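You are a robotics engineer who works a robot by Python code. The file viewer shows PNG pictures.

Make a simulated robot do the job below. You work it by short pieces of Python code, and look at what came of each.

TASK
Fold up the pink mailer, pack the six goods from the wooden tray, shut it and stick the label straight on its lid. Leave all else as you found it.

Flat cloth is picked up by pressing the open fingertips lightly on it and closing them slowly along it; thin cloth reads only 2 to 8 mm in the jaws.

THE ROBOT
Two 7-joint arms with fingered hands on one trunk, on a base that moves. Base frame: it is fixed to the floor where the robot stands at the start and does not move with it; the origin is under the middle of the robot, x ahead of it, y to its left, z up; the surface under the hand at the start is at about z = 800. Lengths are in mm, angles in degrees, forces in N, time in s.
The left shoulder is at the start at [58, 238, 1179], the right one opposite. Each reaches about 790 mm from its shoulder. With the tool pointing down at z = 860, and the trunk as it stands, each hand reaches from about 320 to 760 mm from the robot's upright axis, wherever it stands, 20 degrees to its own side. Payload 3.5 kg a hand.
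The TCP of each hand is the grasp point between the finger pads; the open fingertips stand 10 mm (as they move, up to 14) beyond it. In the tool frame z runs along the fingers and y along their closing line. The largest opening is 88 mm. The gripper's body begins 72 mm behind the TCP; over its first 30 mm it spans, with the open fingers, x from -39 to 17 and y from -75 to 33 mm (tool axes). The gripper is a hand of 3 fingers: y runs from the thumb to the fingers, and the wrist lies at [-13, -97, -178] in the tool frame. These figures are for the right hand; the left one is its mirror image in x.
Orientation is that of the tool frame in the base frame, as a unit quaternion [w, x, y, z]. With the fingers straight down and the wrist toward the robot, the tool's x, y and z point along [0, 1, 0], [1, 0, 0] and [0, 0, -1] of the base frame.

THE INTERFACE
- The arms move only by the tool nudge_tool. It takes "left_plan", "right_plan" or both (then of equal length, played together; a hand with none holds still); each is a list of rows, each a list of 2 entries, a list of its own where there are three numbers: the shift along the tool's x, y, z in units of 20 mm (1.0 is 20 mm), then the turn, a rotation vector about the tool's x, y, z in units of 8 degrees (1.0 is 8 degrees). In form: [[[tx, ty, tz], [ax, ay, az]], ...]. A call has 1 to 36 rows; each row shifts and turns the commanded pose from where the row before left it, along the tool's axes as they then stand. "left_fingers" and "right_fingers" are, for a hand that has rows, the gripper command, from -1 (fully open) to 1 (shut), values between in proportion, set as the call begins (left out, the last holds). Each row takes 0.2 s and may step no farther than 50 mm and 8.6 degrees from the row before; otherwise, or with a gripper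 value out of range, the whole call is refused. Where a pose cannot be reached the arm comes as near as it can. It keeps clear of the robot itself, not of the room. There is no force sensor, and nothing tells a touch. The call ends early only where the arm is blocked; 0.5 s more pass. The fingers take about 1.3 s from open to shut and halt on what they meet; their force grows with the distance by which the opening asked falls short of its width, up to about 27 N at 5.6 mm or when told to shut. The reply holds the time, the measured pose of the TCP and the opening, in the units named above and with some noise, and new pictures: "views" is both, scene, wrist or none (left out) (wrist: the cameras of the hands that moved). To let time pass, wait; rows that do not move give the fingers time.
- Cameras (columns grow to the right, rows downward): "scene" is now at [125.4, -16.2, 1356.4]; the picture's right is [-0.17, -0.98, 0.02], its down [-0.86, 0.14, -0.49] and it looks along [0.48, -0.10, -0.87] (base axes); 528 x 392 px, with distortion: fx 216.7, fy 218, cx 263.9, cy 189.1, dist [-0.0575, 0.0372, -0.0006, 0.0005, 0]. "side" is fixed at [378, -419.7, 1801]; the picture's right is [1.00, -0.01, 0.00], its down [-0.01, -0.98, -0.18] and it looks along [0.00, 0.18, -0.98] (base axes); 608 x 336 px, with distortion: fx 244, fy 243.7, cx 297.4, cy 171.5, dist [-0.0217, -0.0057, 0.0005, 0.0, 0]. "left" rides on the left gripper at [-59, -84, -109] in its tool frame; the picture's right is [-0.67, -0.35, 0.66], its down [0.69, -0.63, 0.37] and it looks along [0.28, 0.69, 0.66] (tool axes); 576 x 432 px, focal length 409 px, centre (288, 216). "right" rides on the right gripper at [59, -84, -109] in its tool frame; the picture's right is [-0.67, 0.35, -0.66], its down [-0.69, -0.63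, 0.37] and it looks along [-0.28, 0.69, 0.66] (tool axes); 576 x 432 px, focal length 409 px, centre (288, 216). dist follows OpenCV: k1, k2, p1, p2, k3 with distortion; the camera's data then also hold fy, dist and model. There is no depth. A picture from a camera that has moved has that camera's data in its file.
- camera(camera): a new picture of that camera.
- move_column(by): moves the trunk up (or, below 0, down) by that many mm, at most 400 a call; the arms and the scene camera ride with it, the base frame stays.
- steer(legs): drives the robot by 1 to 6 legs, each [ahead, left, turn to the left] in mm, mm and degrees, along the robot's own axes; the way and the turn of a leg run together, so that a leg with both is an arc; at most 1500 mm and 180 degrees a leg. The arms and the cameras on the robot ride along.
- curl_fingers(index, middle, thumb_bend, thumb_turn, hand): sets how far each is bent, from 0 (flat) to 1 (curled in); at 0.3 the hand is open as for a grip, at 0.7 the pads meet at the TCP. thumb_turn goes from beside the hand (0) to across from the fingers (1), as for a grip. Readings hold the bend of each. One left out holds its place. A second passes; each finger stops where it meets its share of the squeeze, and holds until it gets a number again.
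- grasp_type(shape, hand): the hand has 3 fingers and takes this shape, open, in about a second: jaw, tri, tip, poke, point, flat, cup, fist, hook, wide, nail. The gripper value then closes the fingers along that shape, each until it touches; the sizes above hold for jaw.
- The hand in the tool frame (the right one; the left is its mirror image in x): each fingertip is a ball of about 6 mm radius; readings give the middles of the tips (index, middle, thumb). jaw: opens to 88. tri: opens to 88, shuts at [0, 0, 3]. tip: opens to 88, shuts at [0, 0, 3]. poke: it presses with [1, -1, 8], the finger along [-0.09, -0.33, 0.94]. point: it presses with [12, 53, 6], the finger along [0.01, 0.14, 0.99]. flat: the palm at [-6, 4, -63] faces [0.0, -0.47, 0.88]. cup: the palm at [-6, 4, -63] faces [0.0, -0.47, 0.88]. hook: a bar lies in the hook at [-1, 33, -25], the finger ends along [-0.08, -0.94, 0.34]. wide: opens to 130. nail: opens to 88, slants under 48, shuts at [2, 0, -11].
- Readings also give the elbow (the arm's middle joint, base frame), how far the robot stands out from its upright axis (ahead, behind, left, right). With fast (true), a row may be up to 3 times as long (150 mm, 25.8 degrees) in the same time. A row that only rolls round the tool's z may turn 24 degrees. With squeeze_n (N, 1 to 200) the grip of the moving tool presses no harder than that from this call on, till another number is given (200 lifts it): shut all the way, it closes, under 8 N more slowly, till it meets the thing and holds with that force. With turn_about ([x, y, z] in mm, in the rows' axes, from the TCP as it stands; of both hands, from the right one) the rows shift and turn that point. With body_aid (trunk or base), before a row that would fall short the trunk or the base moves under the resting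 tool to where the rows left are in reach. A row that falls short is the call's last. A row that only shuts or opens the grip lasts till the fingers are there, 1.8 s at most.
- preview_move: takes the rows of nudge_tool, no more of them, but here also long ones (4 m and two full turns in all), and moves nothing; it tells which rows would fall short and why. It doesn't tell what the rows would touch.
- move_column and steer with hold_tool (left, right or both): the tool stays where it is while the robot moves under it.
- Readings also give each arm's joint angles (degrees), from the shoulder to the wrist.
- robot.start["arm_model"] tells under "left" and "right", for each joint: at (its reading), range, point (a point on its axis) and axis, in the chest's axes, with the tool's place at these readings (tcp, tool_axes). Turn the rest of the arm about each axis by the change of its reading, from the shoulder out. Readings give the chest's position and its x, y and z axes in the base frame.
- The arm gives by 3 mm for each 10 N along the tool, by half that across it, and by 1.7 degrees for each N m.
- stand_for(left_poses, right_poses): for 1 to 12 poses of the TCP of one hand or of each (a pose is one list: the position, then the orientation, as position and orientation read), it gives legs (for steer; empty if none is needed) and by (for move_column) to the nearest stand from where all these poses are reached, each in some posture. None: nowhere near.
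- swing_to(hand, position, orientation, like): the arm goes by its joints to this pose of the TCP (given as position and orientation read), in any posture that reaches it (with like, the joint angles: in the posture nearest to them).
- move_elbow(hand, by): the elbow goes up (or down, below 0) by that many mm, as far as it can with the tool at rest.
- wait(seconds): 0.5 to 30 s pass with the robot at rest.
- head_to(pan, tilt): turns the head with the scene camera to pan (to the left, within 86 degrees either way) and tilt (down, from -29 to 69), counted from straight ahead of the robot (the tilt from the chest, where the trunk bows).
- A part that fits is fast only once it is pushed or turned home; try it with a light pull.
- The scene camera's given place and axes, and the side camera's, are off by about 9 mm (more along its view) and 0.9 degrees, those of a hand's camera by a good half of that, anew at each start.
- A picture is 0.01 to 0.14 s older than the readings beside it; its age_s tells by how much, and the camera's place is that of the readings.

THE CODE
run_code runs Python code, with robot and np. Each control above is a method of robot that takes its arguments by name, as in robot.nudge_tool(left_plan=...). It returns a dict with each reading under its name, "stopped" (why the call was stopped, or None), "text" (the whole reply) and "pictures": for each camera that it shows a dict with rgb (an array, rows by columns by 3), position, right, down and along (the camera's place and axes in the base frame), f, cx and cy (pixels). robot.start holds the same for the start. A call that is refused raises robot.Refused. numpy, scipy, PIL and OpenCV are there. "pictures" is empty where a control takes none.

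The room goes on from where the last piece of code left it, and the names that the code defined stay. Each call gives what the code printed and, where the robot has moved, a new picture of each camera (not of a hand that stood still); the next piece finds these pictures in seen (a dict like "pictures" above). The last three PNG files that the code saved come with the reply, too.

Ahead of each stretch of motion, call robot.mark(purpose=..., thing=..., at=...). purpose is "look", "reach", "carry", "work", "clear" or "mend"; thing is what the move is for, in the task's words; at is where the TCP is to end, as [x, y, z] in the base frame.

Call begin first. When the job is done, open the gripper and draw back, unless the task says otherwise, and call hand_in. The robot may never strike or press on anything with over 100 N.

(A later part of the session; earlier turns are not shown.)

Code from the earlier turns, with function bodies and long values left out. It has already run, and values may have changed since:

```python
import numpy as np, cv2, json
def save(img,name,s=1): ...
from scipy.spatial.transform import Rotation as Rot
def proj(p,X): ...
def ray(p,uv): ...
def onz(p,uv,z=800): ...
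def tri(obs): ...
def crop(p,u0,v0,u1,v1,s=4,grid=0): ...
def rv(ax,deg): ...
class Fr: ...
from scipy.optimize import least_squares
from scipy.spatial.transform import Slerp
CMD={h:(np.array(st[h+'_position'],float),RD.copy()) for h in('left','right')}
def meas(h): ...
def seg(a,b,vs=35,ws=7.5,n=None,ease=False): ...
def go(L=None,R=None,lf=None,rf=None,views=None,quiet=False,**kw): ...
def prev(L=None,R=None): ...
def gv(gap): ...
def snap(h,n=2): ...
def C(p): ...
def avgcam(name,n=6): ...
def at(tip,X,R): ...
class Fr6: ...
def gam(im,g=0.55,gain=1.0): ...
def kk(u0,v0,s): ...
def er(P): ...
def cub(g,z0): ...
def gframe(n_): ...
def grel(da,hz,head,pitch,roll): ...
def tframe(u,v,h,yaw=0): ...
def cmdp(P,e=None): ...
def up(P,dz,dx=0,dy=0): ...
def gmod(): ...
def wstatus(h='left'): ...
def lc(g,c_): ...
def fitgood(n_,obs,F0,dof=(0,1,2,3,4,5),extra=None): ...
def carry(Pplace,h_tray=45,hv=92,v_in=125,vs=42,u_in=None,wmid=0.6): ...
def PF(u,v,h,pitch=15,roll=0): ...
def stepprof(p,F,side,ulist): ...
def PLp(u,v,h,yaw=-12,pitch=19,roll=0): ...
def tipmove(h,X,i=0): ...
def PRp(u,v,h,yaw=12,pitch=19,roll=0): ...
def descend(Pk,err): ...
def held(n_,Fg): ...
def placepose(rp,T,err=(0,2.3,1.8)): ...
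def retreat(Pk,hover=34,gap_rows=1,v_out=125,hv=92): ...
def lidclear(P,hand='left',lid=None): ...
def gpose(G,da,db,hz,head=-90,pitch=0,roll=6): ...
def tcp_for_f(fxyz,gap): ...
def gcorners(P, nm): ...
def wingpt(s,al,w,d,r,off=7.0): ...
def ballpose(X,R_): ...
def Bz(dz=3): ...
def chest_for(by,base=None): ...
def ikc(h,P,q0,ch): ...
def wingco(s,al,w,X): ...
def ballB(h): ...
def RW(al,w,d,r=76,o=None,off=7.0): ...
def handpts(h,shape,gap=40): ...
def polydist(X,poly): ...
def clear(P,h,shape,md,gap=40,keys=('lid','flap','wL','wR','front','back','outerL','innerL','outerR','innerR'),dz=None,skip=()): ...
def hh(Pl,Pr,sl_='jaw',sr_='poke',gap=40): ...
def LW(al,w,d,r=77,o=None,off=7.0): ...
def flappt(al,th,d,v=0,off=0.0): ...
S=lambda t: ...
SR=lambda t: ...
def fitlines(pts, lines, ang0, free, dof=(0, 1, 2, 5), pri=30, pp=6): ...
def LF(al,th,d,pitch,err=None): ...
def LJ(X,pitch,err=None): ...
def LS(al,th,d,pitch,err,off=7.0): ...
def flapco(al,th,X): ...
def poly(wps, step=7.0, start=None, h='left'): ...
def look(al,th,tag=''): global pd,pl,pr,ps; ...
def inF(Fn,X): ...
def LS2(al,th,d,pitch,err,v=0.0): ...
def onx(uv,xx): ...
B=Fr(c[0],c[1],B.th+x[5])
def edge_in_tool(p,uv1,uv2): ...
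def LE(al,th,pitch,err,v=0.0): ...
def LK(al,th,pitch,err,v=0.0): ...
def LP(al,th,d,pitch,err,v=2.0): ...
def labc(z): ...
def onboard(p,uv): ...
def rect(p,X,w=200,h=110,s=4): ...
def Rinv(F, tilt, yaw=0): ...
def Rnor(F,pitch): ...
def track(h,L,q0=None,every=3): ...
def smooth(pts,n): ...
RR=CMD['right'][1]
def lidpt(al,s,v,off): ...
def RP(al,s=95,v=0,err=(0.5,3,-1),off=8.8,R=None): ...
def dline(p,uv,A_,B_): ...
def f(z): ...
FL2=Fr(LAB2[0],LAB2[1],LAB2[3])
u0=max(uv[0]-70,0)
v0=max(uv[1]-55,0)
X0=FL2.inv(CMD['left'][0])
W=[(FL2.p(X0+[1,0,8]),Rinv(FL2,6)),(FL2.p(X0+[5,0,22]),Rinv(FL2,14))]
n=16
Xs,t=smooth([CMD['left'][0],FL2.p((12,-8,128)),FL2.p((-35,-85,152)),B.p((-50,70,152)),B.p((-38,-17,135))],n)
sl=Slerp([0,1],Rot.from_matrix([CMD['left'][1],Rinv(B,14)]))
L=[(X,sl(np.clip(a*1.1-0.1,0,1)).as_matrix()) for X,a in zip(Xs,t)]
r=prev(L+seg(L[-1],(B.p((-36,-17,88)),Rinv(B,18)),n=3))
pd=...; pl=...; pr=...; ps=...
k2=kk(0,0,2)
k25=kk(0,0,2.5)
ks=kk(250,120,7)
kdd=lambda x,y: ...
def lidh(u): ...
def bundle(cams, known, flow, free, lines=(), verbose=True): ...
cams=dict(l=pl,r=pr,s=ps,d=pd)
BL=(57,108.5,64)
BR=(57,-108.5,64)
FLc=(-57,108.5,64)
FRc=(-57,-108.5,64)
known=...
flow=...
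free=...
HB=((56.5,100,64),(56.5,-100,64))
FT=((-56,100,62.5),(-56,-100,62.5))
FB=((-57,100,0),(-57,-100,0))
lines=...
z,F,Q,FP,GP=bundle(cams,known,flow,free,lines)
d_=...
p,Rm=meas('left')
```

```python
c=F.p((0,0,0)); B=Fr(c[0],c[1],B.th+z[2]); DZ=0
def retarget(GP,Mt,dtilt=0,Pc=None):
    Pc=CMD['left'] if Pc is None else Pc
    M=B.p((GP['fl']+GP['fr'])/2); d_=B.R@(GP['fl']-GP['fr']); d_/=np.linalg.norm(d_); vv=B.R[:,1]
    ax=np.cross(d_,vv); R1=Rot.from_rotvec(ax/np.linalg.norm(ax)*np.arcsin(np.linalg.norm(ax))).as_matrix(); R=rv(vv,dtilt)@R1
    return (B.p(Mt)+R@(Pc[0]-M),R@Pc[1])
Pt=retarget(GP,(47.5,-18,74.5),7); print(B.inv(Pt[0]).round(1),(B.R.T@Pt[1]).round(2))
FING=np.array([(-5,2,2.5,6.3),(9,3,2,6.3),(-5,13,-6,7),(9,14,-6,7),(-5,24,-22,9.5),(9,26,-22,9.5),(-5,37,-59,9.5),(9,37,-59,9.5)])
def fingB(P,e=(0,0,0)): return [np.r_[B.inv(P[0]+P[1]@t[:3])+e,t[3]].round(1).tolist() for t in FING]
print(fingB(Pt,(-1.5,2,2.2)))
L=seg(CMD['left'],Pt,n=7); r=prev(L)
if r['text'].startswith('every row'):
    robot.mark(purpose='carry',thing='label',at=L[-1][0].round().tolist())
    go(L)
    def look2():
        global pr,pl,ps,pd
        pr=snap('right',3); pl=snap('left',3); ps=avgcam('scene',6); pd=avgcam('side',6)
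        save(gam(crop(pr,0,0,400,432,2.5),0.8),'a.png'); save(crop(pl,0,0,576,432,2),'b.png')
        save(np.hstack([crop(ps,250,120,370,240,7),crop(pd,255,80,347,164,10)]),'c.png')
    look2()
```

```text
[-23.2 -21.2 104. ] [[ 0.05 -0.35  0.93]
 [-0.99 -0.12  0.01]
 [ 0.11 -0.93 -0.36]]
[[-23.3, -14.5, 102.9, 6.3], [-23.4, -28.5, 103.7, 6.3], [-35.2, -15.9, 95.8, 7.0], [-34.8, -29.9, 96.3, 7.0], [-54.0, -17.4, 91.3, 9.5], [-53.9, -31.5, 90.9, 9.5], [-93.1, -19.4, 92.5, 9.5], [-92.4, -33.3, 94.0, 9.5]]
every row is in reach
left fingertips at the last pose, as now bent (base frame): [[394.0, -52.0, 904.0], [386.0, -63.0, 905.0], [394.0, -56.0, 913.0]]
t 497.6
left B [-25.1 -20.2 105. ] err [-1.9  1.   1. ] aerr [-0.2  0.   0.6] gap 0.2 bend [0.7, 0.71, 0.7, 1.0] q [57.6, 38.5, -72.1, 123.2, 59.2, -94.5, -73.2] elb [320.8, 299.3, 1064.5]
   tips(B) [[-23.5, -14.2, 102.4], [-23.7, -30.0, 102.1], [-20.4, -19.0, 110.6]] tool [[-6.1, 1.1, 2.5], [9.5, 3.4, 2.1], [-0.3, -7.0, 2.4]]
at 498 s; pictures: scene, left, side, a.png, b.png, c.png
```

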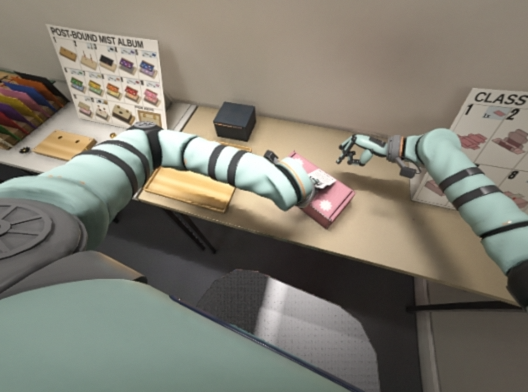

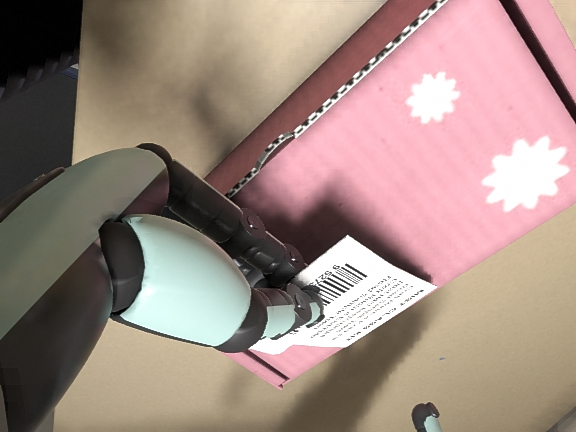

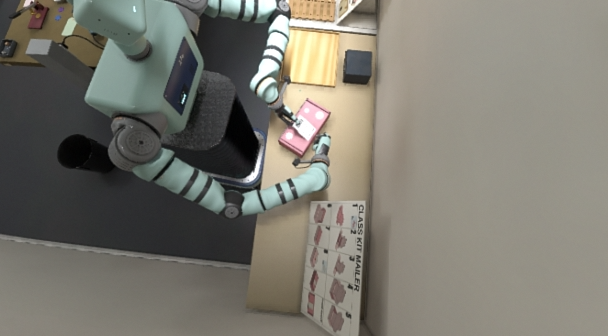

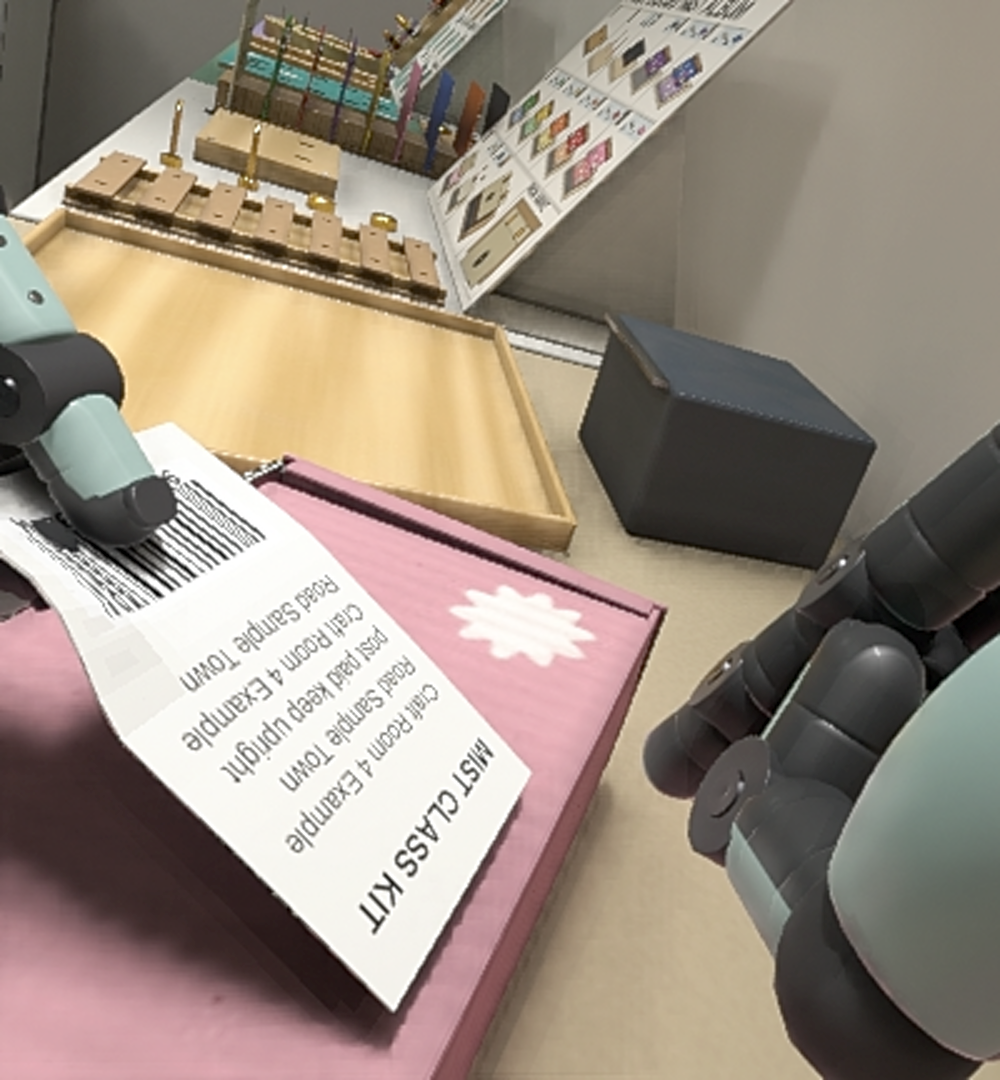

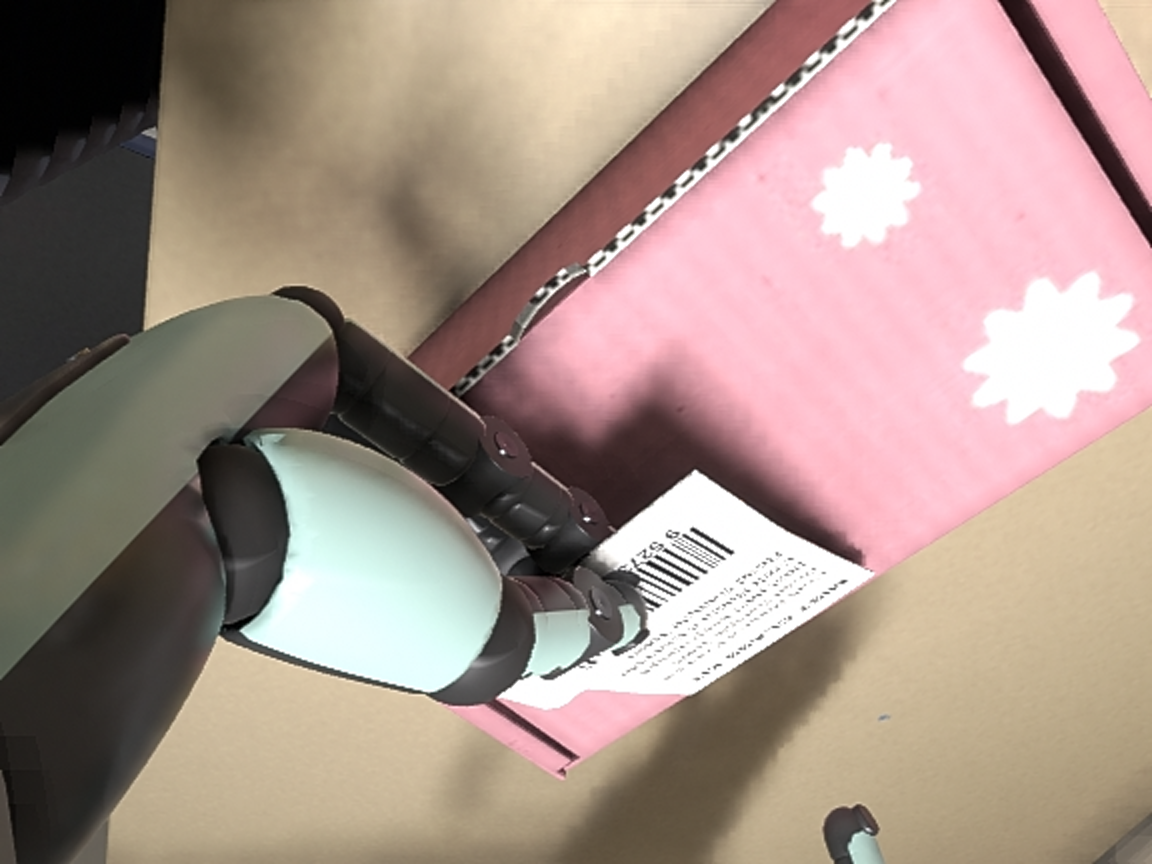

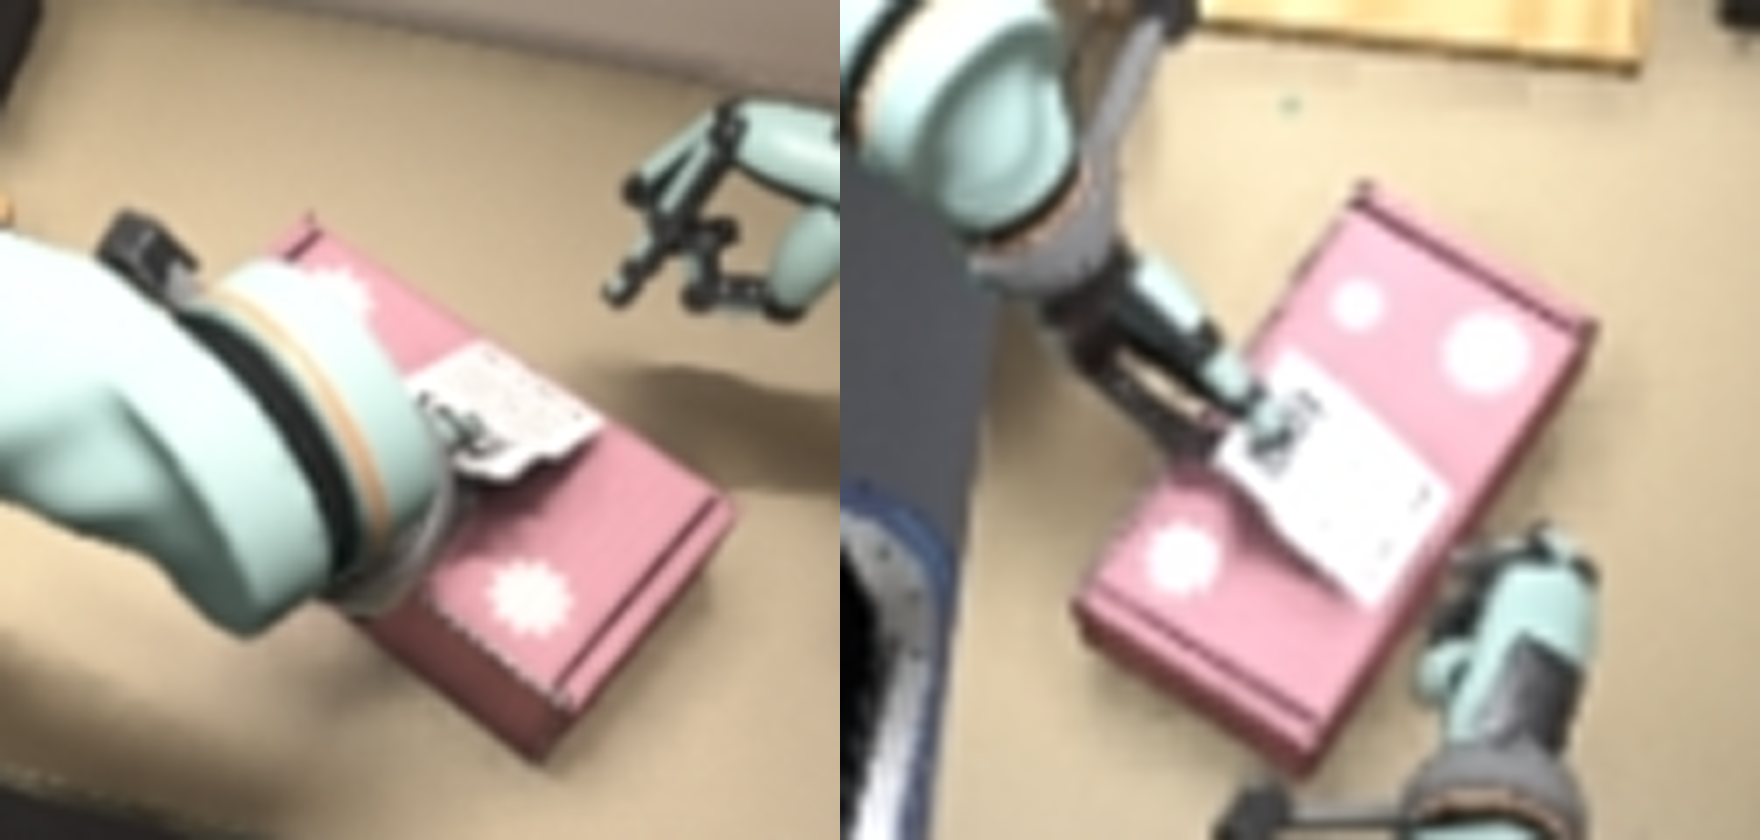

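```python
cams=dict(l=pl,r=pr,s=ps,d=pd)
known=[('l',k2(563,780),BR),('r',k25(667,608),BL),('r',k25(288,456),FLc),('s',ks(311,212),BL),('s',ks(741,512),BR),('s',ks(541,765),(-57,-108.5,0)),('d',kdd(1598,326),BL),('d',kdd(1366,180),FLc),('d',kdd(1071,607),FRc)]
flow={'big':[('l',k2(1052,347)),('d',kdd(1487,352)),('r',k25(523,626))],'small':[('l',k2(866,196)),('d',kdd(1357,305))],'right':[('s',ks(531,597)),('d',kdd(1182,558))]}
free={'fl':[('l',k2(873,573)),('r',k25(532,772)),('s',ks(481,338)),('d',kdd(1452,493))],'fr':[('l',k2(689,696)),('r',k25(393,1012)),('s',ks(607,425)),('d',kdd(1372,613))],
      'nl':[('l',k2(696,470)),('r',k25(172,421)),('d',kdd(1287,344))]}
lines=[('l',k2(1140,413),*HB),('l',k2(900,558),*HB),('l',k2(620,738),*HB),('r',k25(600,757),*HB),('r',k25(435,1075),*HB),('l',k2(880,5),*FT),('l',k2(600,259),*FT),('l',k2(462,386),*FT),('l',k2(770,5),*FB),('l',k2(415,351),*FB)]
z,F,Q,FP,GP=bundle(cams,known,flow,free,lines)
def rep(GP):
    d_=GP['fl']-GP['fr']; print('far edge mid',((GP['fl']+GP['fr'])/2).round(1),'len',np.linalg.norm(d_).round(1),'yaw',np.degrees(np.arctan2(-d_[0],d_[1])).round(1),'roll',np.degrees(np.arcsin(d_[2]/np.linalg.norm(d_))).round(1))
    if 'nl' in GP: d_=GP['fl']-GP['nl']; print('left edge',d_.round(1),np.linalg.norm(d_).round(1),'yaw',np.degrees(np.arctan2(d_[1],d_[0])).round(1))
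rep(GP); p,Rm=meas('left'); print('TCP in box',inF(F,p).round(1))
```

```text
box [-0.6  0.4 -0. ] cams {'l': [0.1, 1.2, 1.3, 0.2, 0.3, -0.1], 'r': [-0.3, -0.4, 1.5, 0.3, 0.2, 0.1], 's': [0.9, -0.5, 1.0, -0.2, 0.0, -0.1], 'd': [-0.8, -0.3, -0.2, 0.0, -0.0, 0.1]}
{'big': [26.8, 72.2, 63.6], 'small': [-28.8, 61.4, 61.6], 'right': [-29.1, -70.4, 61.6], 'fl': [47.8, 10.2, 71.0], 'fr': [47.9, -49.8, 72.8], 'nl': [-32.1, 11.4, 110.4]}
res [-1.3 -0.6 -0.2  0.5  0.1  0.2 -0.4  0.4  0.6 -1.5 -1.6  1.9 -0.3 -1.
 -0.6 -0.  -0.1 -1.7 -0.2 -0.   0.1  0.1  0.3 -0.6 -0.1 -0.1  0.5  0.1
 -0.4 -0.2 -0.2  0.7  0.8  0.  -0.3  0.   0.8  0.9 -0.2 -0.2  0.2 -0.2
 -0.3  0.2  0.5 -1.4 -0.1 -0.6 -0.2 -0.2  0.2 -0.2  0.2  0.9  0.   1.7
  0.1 -1.9  1.2  0.2  0.7  0.5 -0.8 -1.3]
far edge mid [ 47.8 -19.8  71.9] len 60.1 yaw 0.1 roll -1.7
left edge [ 79.9  -1.2 -39.3] 89.0 yaw -0.8
TCP in box [-24.5 -20.6 105. ]
at 498 s; pictures: none, as the robot has not moved
```

```python
c=F.p((0,0,0)); B=Fr(c[0],c[1],B.th+z[2])
Pt=retarget(GP,(47.6,-19.3,63.6),0)
er=np.array([1.5,4,-1.2]); PK=np.array([2.1,-1.1,2.1])
def RB(X,R=None): return at(PK,np.array(X,float)-er,RR if R is None else R)
b0=B.inv(CMD['right'][0]+RR@PK)
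Xr,_=smooth([b0,np.array([50,-20,100])-er,np.array([40,-19,80])-er],6)
Rr=[at(PK,X,RR) for X in Xr]+[RB((39.5,-19,75)),RB((39.5,-19,71)),RB((39.5,-19,68))]
L=seg(CMD['left'],Pt,n=4); L+= [L[-1]]*(len(Rr)-len(L))
print([hh(a,b,gap=0)[0] for a,b in zip(L,Rr)])
robot.mark(purpose='carry',thing='label',at=L[-1][0].round().tolist())
go(L,Rr); look2()
```

```text
[70, 62, 55, 50, 48, 47, 49, 50, 51]
t 499.8
left B [-21.9 -21.5  97.6] err [0.9 0.4 2. ] aerr [-0.3 -0.1  0.7] gap 0.2 bend [0.7, 0.71, 0.7, 1.0] q [57.2, 37.5, -73.3, 121.9, 57.6, -95.1, -73.2] elb [319.9, 295.4, 1057.5]
   tips(B) [[-20.1, -16.4, 94.1], [-20.6, -31.2, 94.5], [-17.3, -19.1, 103.5]] tool [[-5.3, 2.1, 3.1], [9.5, 3.4, 2.1], [-1.6, -7.4, 2.3]]
right B [ 42.  -20.   71.5] err [1.1 2.6 1.2] aerr [-0.1 -0.2  0.1] gap 0.1 bend [0.71, 0.93, 1.0, 1.0] q [47.4, 26.2, -42.9, 67.0, 130.3, -63.8, -31.6] elb [161.9, -365.1, 1006.5]
   tips(B) [[38.2, -19.2, 70.5], [66.8, -38.8, 98.0], [53.8, -37.4, 99.0]] tool [[2.8, -0.1, 2.9], [-6.9, -3.9, -40.1], [4.8, -3.4, -34.1]]
at 500 s; pictures: scene, right, left, side, a.png, b.png, c.png
```

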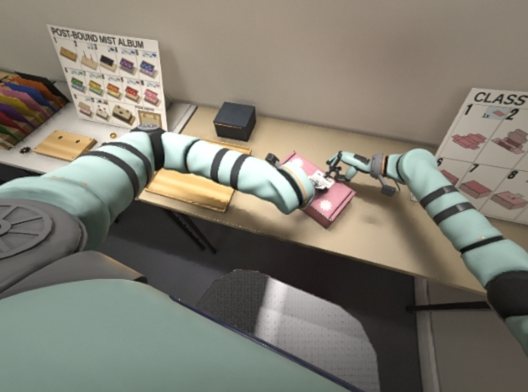

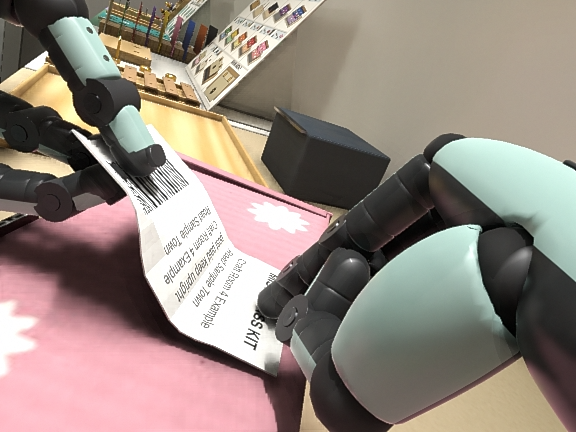

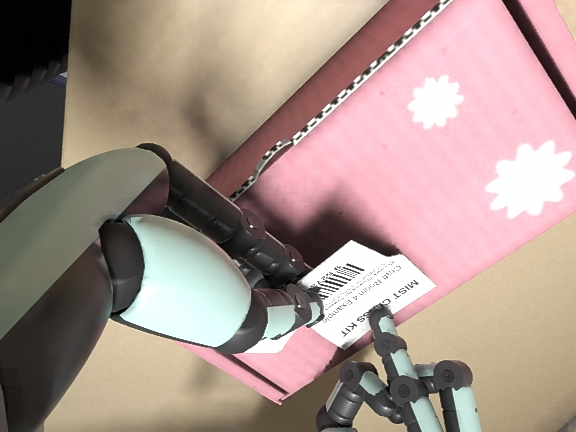

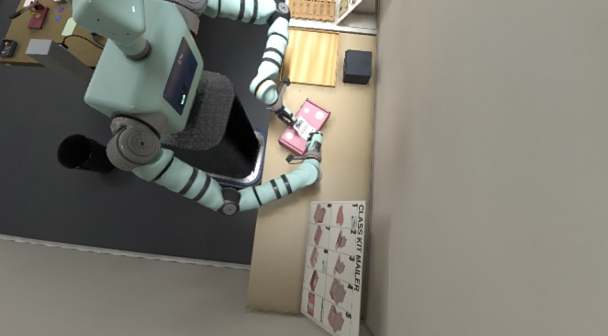

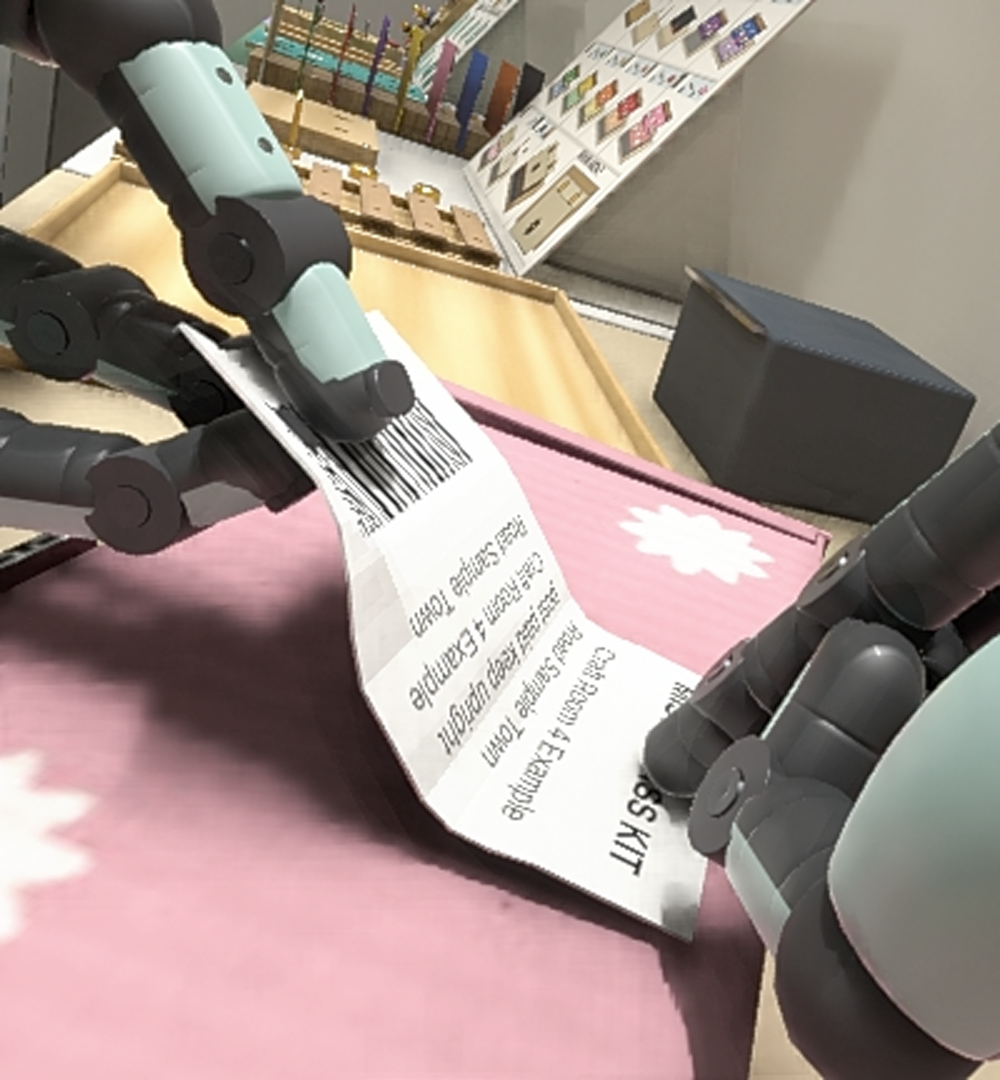

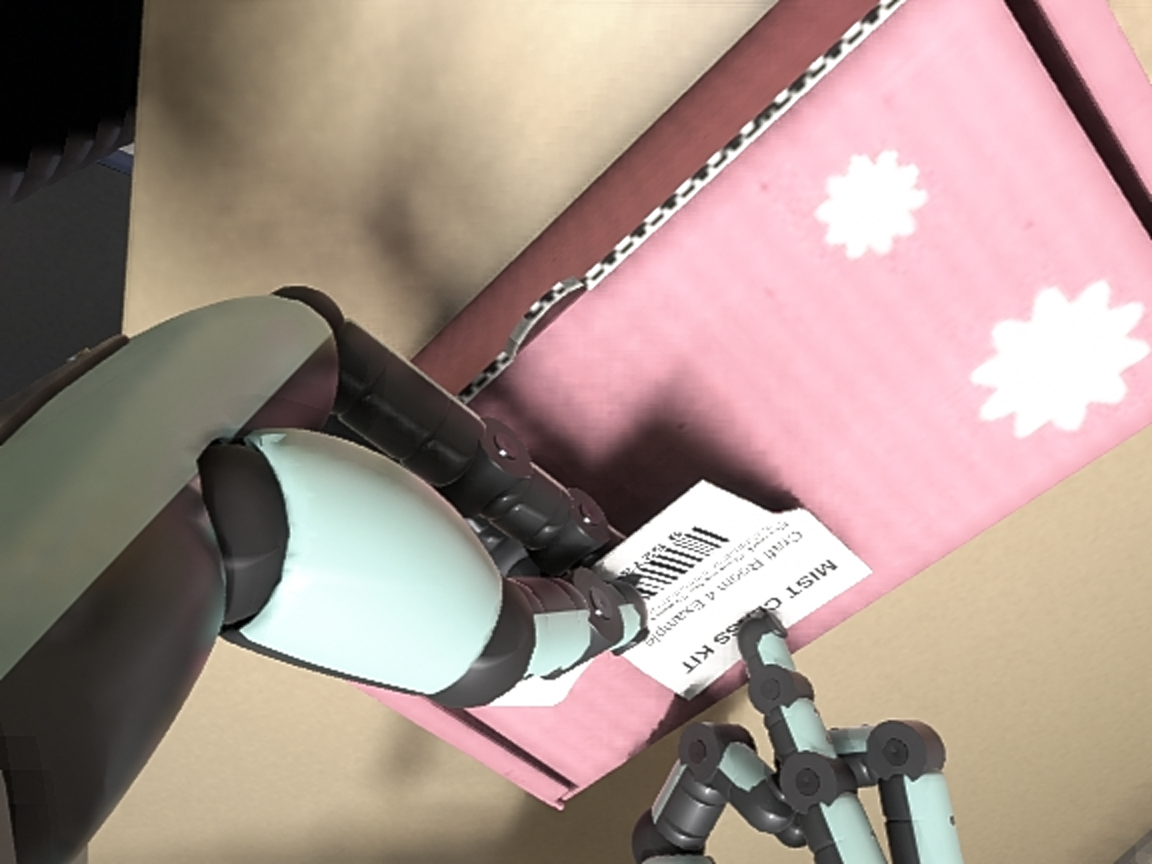

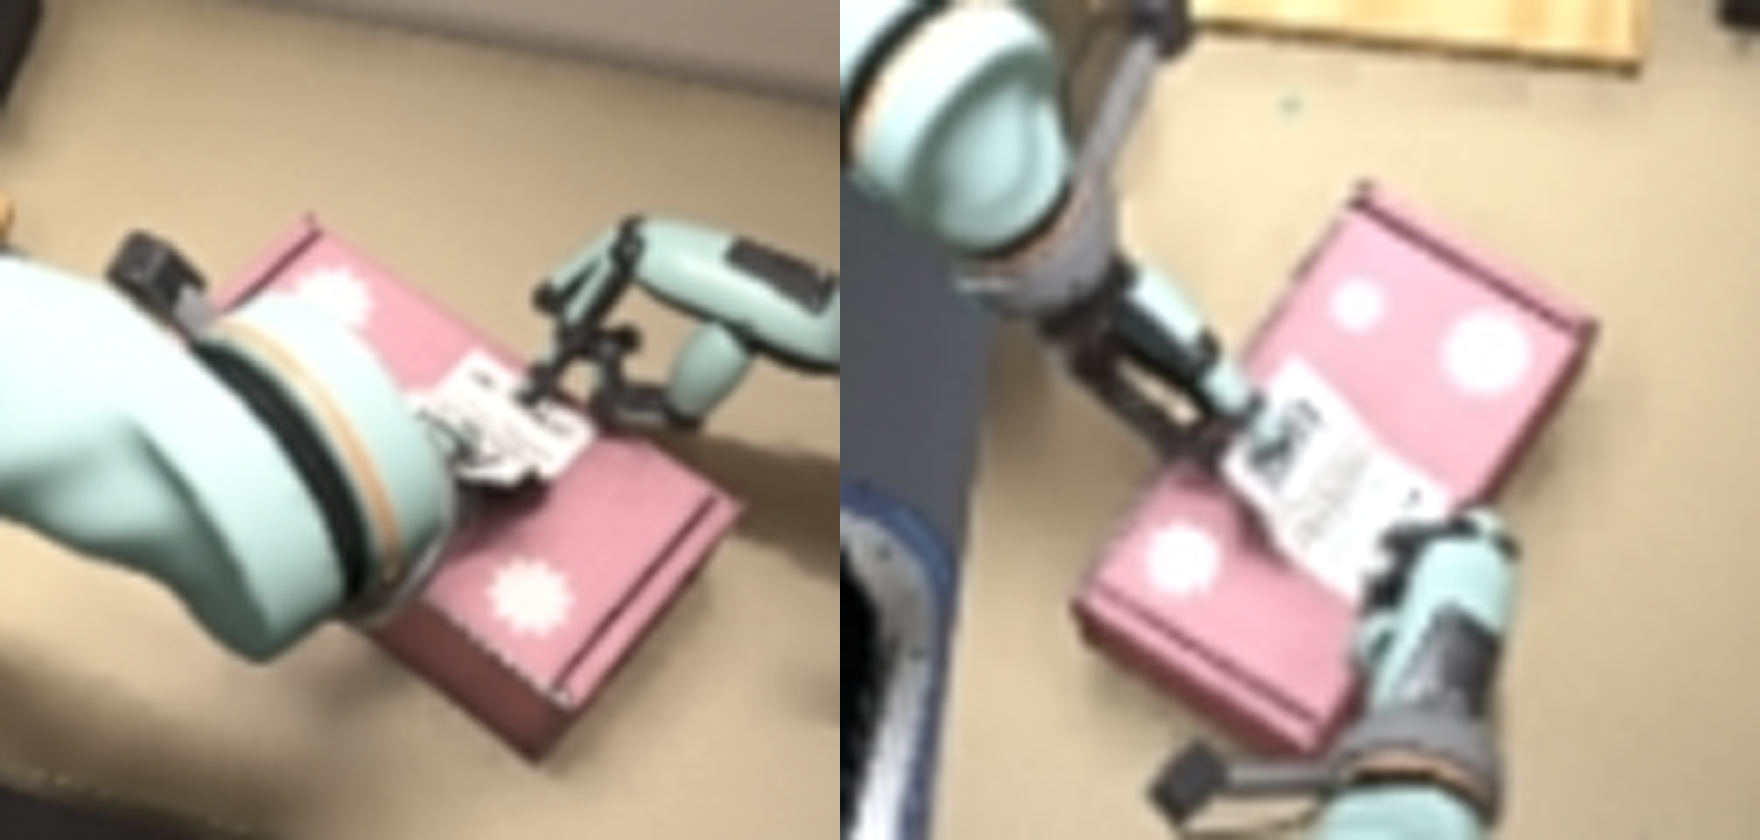

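```python
cams=dict(l=pl,r=pr,s=ps,d=pd)
known=[('l',k2(558,810),BR),('r',k25(832,537),BL),('s',ks(311,212),BL),('s',ks(745,508),BR),('s',ks(541,765),(-57,-108.5,0)),('d',kdd(1598,326),BL),('d',kdd(1366,180),FLc),('d',kdd(1071,607),FRc)]
flow={'big':[('l',k2(1061,358)),('d',kdd(1487,352)),('r',k25(696,543))],'small':[('l',k2(872,204)),('d',kdd(1357,305))],'right':[('s',ks(531,597)),('d',kdd(1182,558))]}
free={'fl':[('l',k2(872,572)),('s',ks(476,349))],'fr':[('l',k2(686,699)),('r',k25(692,940)),('s',ks(600,434))]}
lines=[('l',k2(1140,431),*HB),('l',k2(900,586),*HB),('l',k2(610,775),*HB),('r',k25(755,1070),*HB),('l',k2(892,5),*FT),('l',k2(600,274),*FT),('l',k2(470,392),*FT),('l',k2(772,5),*FB),('l',k2(420,353),*FB)]
z,F,Q,FP,GP=bundle(cams,known,flow,free,lines); rep(GP)
def onlid(q,uv,dh=0.5):
    v=ray(q,uv)[0]; o=np.array(q['position']); X=None; h=64
    for _ in range(4): X=inF(F,o+v*(800+h-o[2])/v[2]); h=lidh(X[0])+dh
    return X.round(1)
print([onlid(Q['l'],k2(*a)) for a in((872,572),(686,699),(807,509),(620,652))])
print([onlid(Q['r'],k25(*a)) for a in((692,940),(505,860),(450,832),(700,680),(585,622))])
```

```text
box [0.3 0.2 0. ] cams {'l': [-0.4, 0.6, 1.3, 0.2, 0.3, -0.0], 'r': [0.8, -1.6, 0.6, 0.2, 0.0, 0.0], 's': [0.7, 0.7, 0.9, -0.2, 0.0, -0.1], 'd': [-0.8, -0.1, 0.1, -0.0, -0.0, 0.0]}
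{'big': [26.5, 72.3, 63.6], 'small': [-29.2, 61.6, 61.6], 'right': [-29.9, -69.8, 61.6], 'fl': [43.9, 11.3, 67.4], 'fr': [45.8, -48.7, 67.0]}
res [-0.4 -0.2 -0.5  0.2  0.2  0.5  0.1 -0.6 -0.9  1.7 -0.3 -0.9 -0.6  0.1
  0.1 -1.4 -0.2 -0.1 -0.   0.1  0.3 -0.4 -0.1 -0.1  0.4  0.1 -0.2 -0.2
 -0.2  0.4  0.1  0.1 -0.1  0.3  0.6  0.1 -0.6  0.1  0.6 -1.2  0.4  0.3
 -0.4  0.7 -0.   0.1  0.6 -0.2 -1.2]
far edge mid [ 44.9 -18.7  67.2] len 60.1 yaw 1.9 roll 0.4
[array([46.5, 10.7, 64.8]), array([ 47.7, -50.2,  64.8]), array([19.8, 10.4, 63.8]), array([ 22.4, -51.4,  63.9])]
[array([ 46.4, -46. ,  64.8]), array([ 22.5, -44.6,  63.9]), array([ 15. , -43.5,  63.7]), array([37.3, 12.7, 64.4]), array([14.9, 17.7, 63.7])]
at 500 s; pictures: none, as the robot has not moved
```

```python
c=F.p((0,0,0)); B=Fr(c[0],c[1],B.th+z[2])
P0=CMD['left']; L=seg(P0,(P0[0]+B.R@np.array([-4,0,2.5]),P0[1]),n=3)
robot.mark(purpose='clear',thing='label',at=B.p((-85,-20,105)).round().tolist())
go(L,lf=gv(24)); look2()
```

```text
t 500.9
left B [-29.3 -20.6  97.8] err [-2.1  1.5 -0.3] aerr [-0.3 -0.1  0.5] gap 23.8 bend [0.58, 0.59, 0.6, 1.0] q [57.1, 38.1, -73.3, 123.3, 57.8, -95.9, -72.4] elb [321.4, 296.5, 1060.6]
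   tips(B) [[-34.2, -17.6, 77.6], [-32.2, -31.3, 80.7], [-21.9, -18.9, 114.4]] tool [[-4.9, 20.2, 2.7], [9.1, 18.0, 3.1], [0.2, -18.2, 1.0]]
at 501 s; pictures: scene, left, side, a.png, b.png, c.png
```

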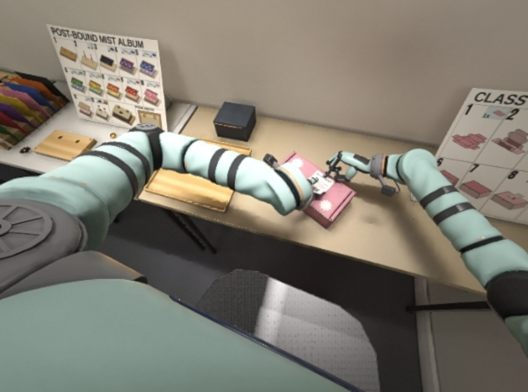

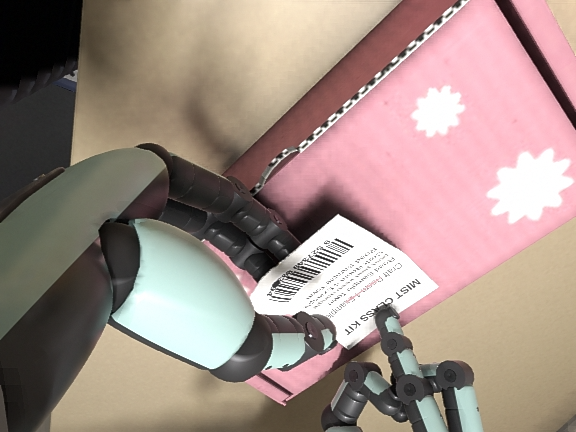

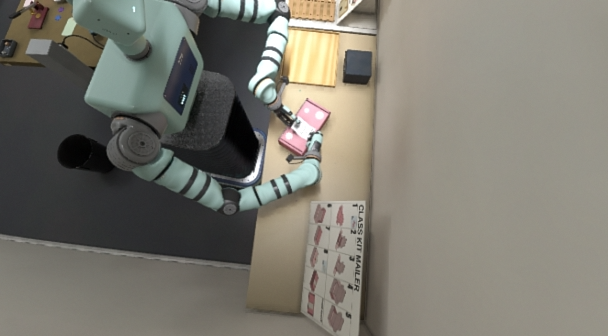

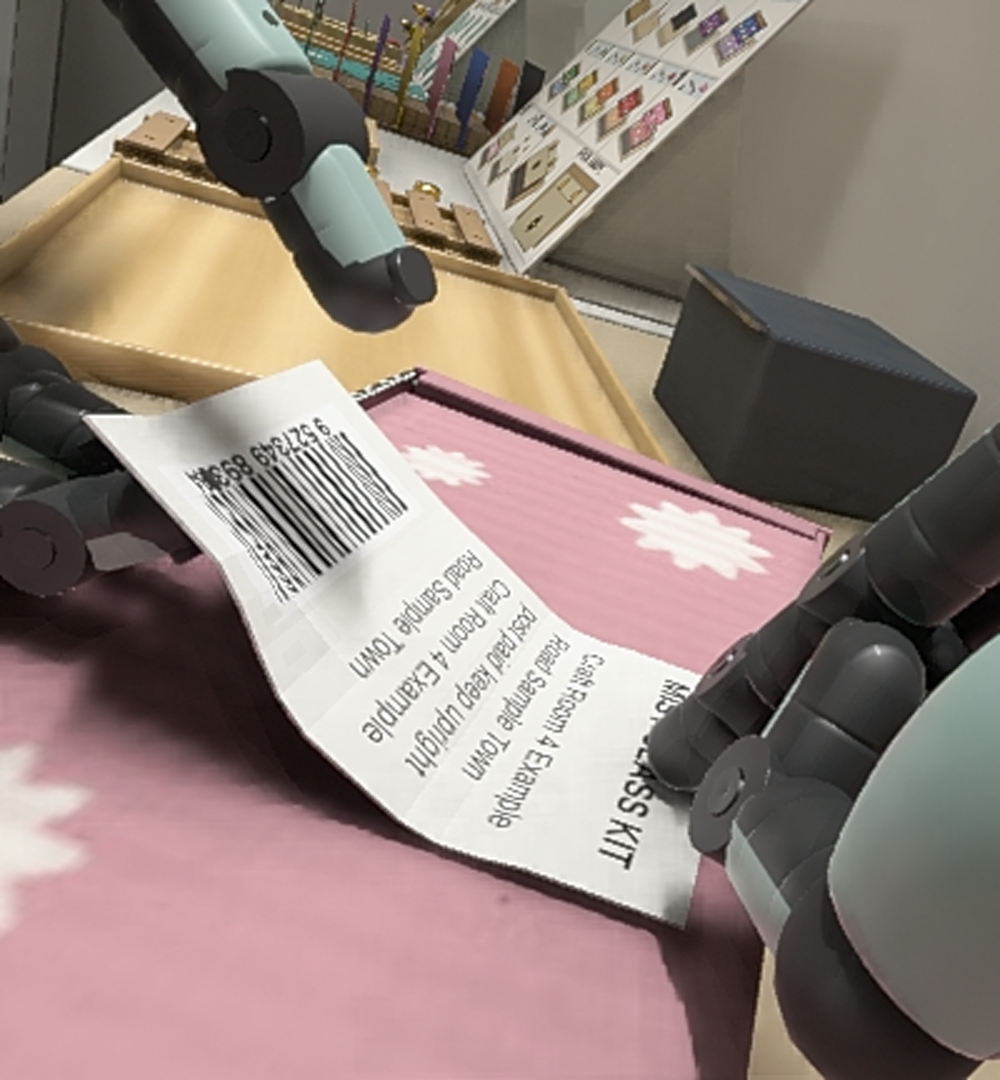

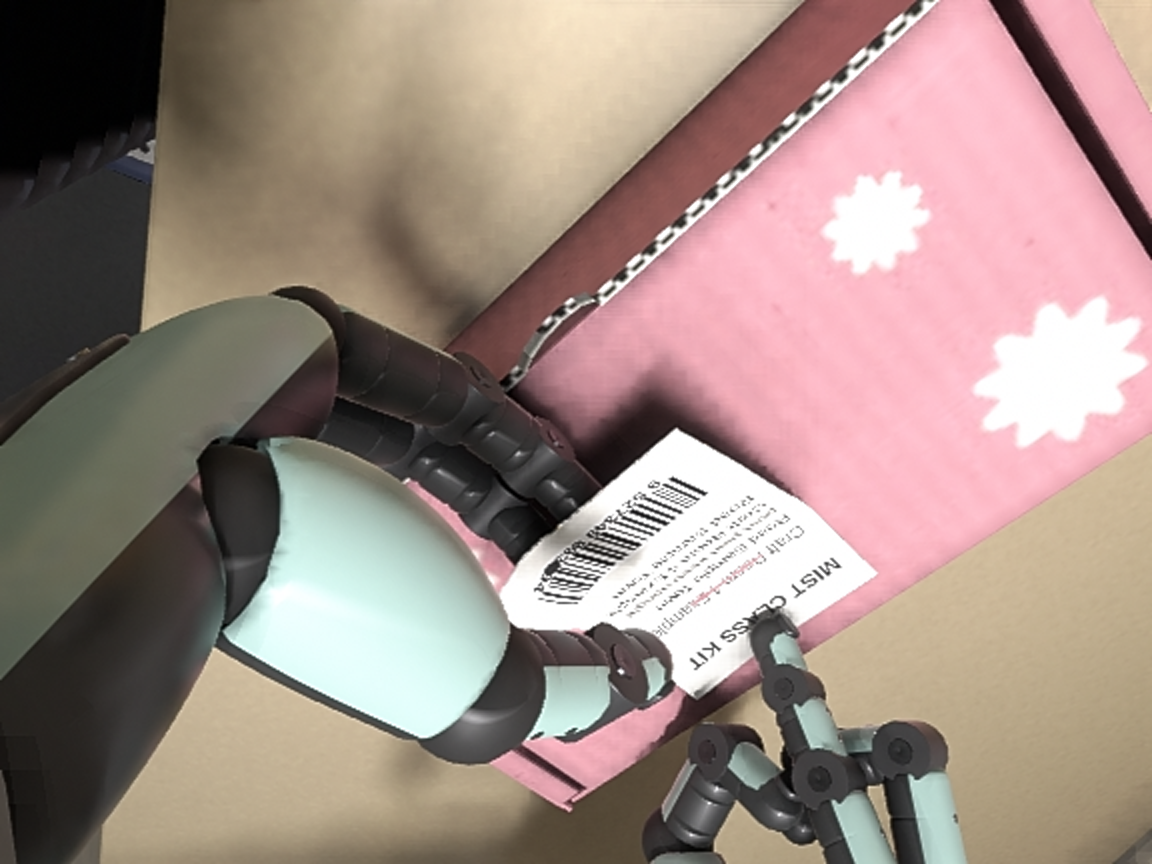

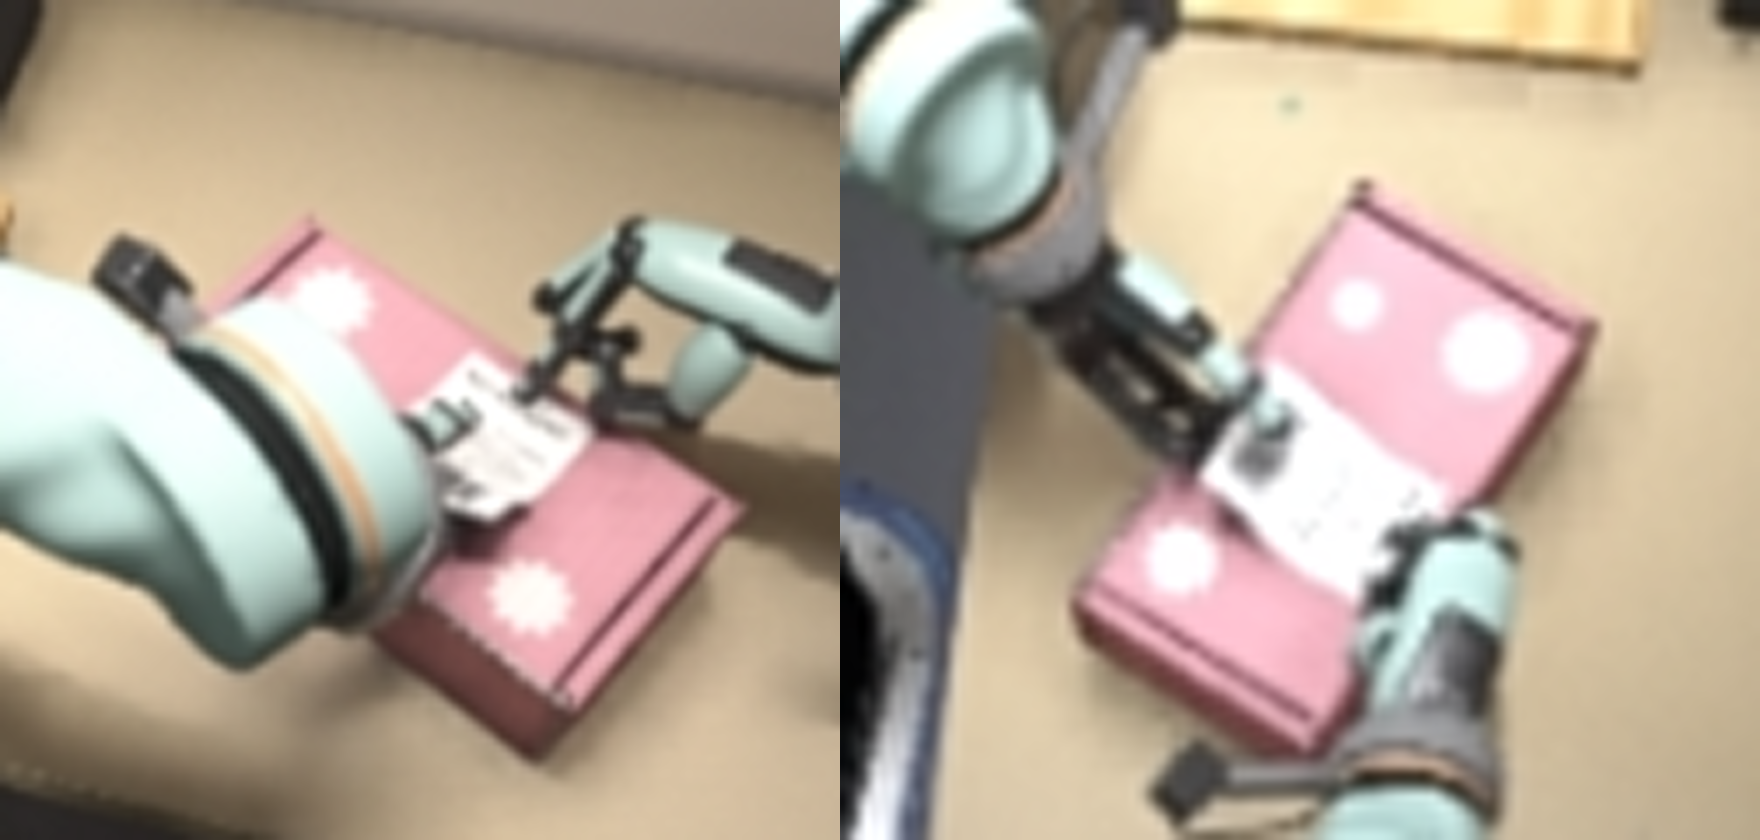

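```python
P0=CMD['left']; L=seg(P0,(P0[0]+B.R@np.array([-42,0,3]),P0[1]),n=7)
r=prev(L); go(L); look2()
```

```text
every row is in reach
left fingertips at the last pose, as now bent (base frame): [[348.0, -24.0, 883.0], [342.0, -37.0, 887.0], [359.0, -33.0, 921.0]]
t 502.8
left B [-68.7 -22.4 104.9] err [ 0.4 -0.4  3.8] aerr [-0.3 -0.1  0.5] gap 24.8 bend [0.59, 0.59, 0.58, 1.0] q [54.3, 40.2, -74.4, 131.7, 57.5, -102.4, -66.4] elb [313.6, 314.4, 1053.5]
   tips(B) [[-71.9, -19.3, 86.4], [-71.6, -33.1, 87.8], [-59.9, -21.3, 121.6]] tool [[-4.8, 18.0, 3.7], [9.1, 18.0, 3.1], [0.8, -18.8, 2.3]]
at 503 s; pictures: scene, left, side, a.png, b.png, c.png
```

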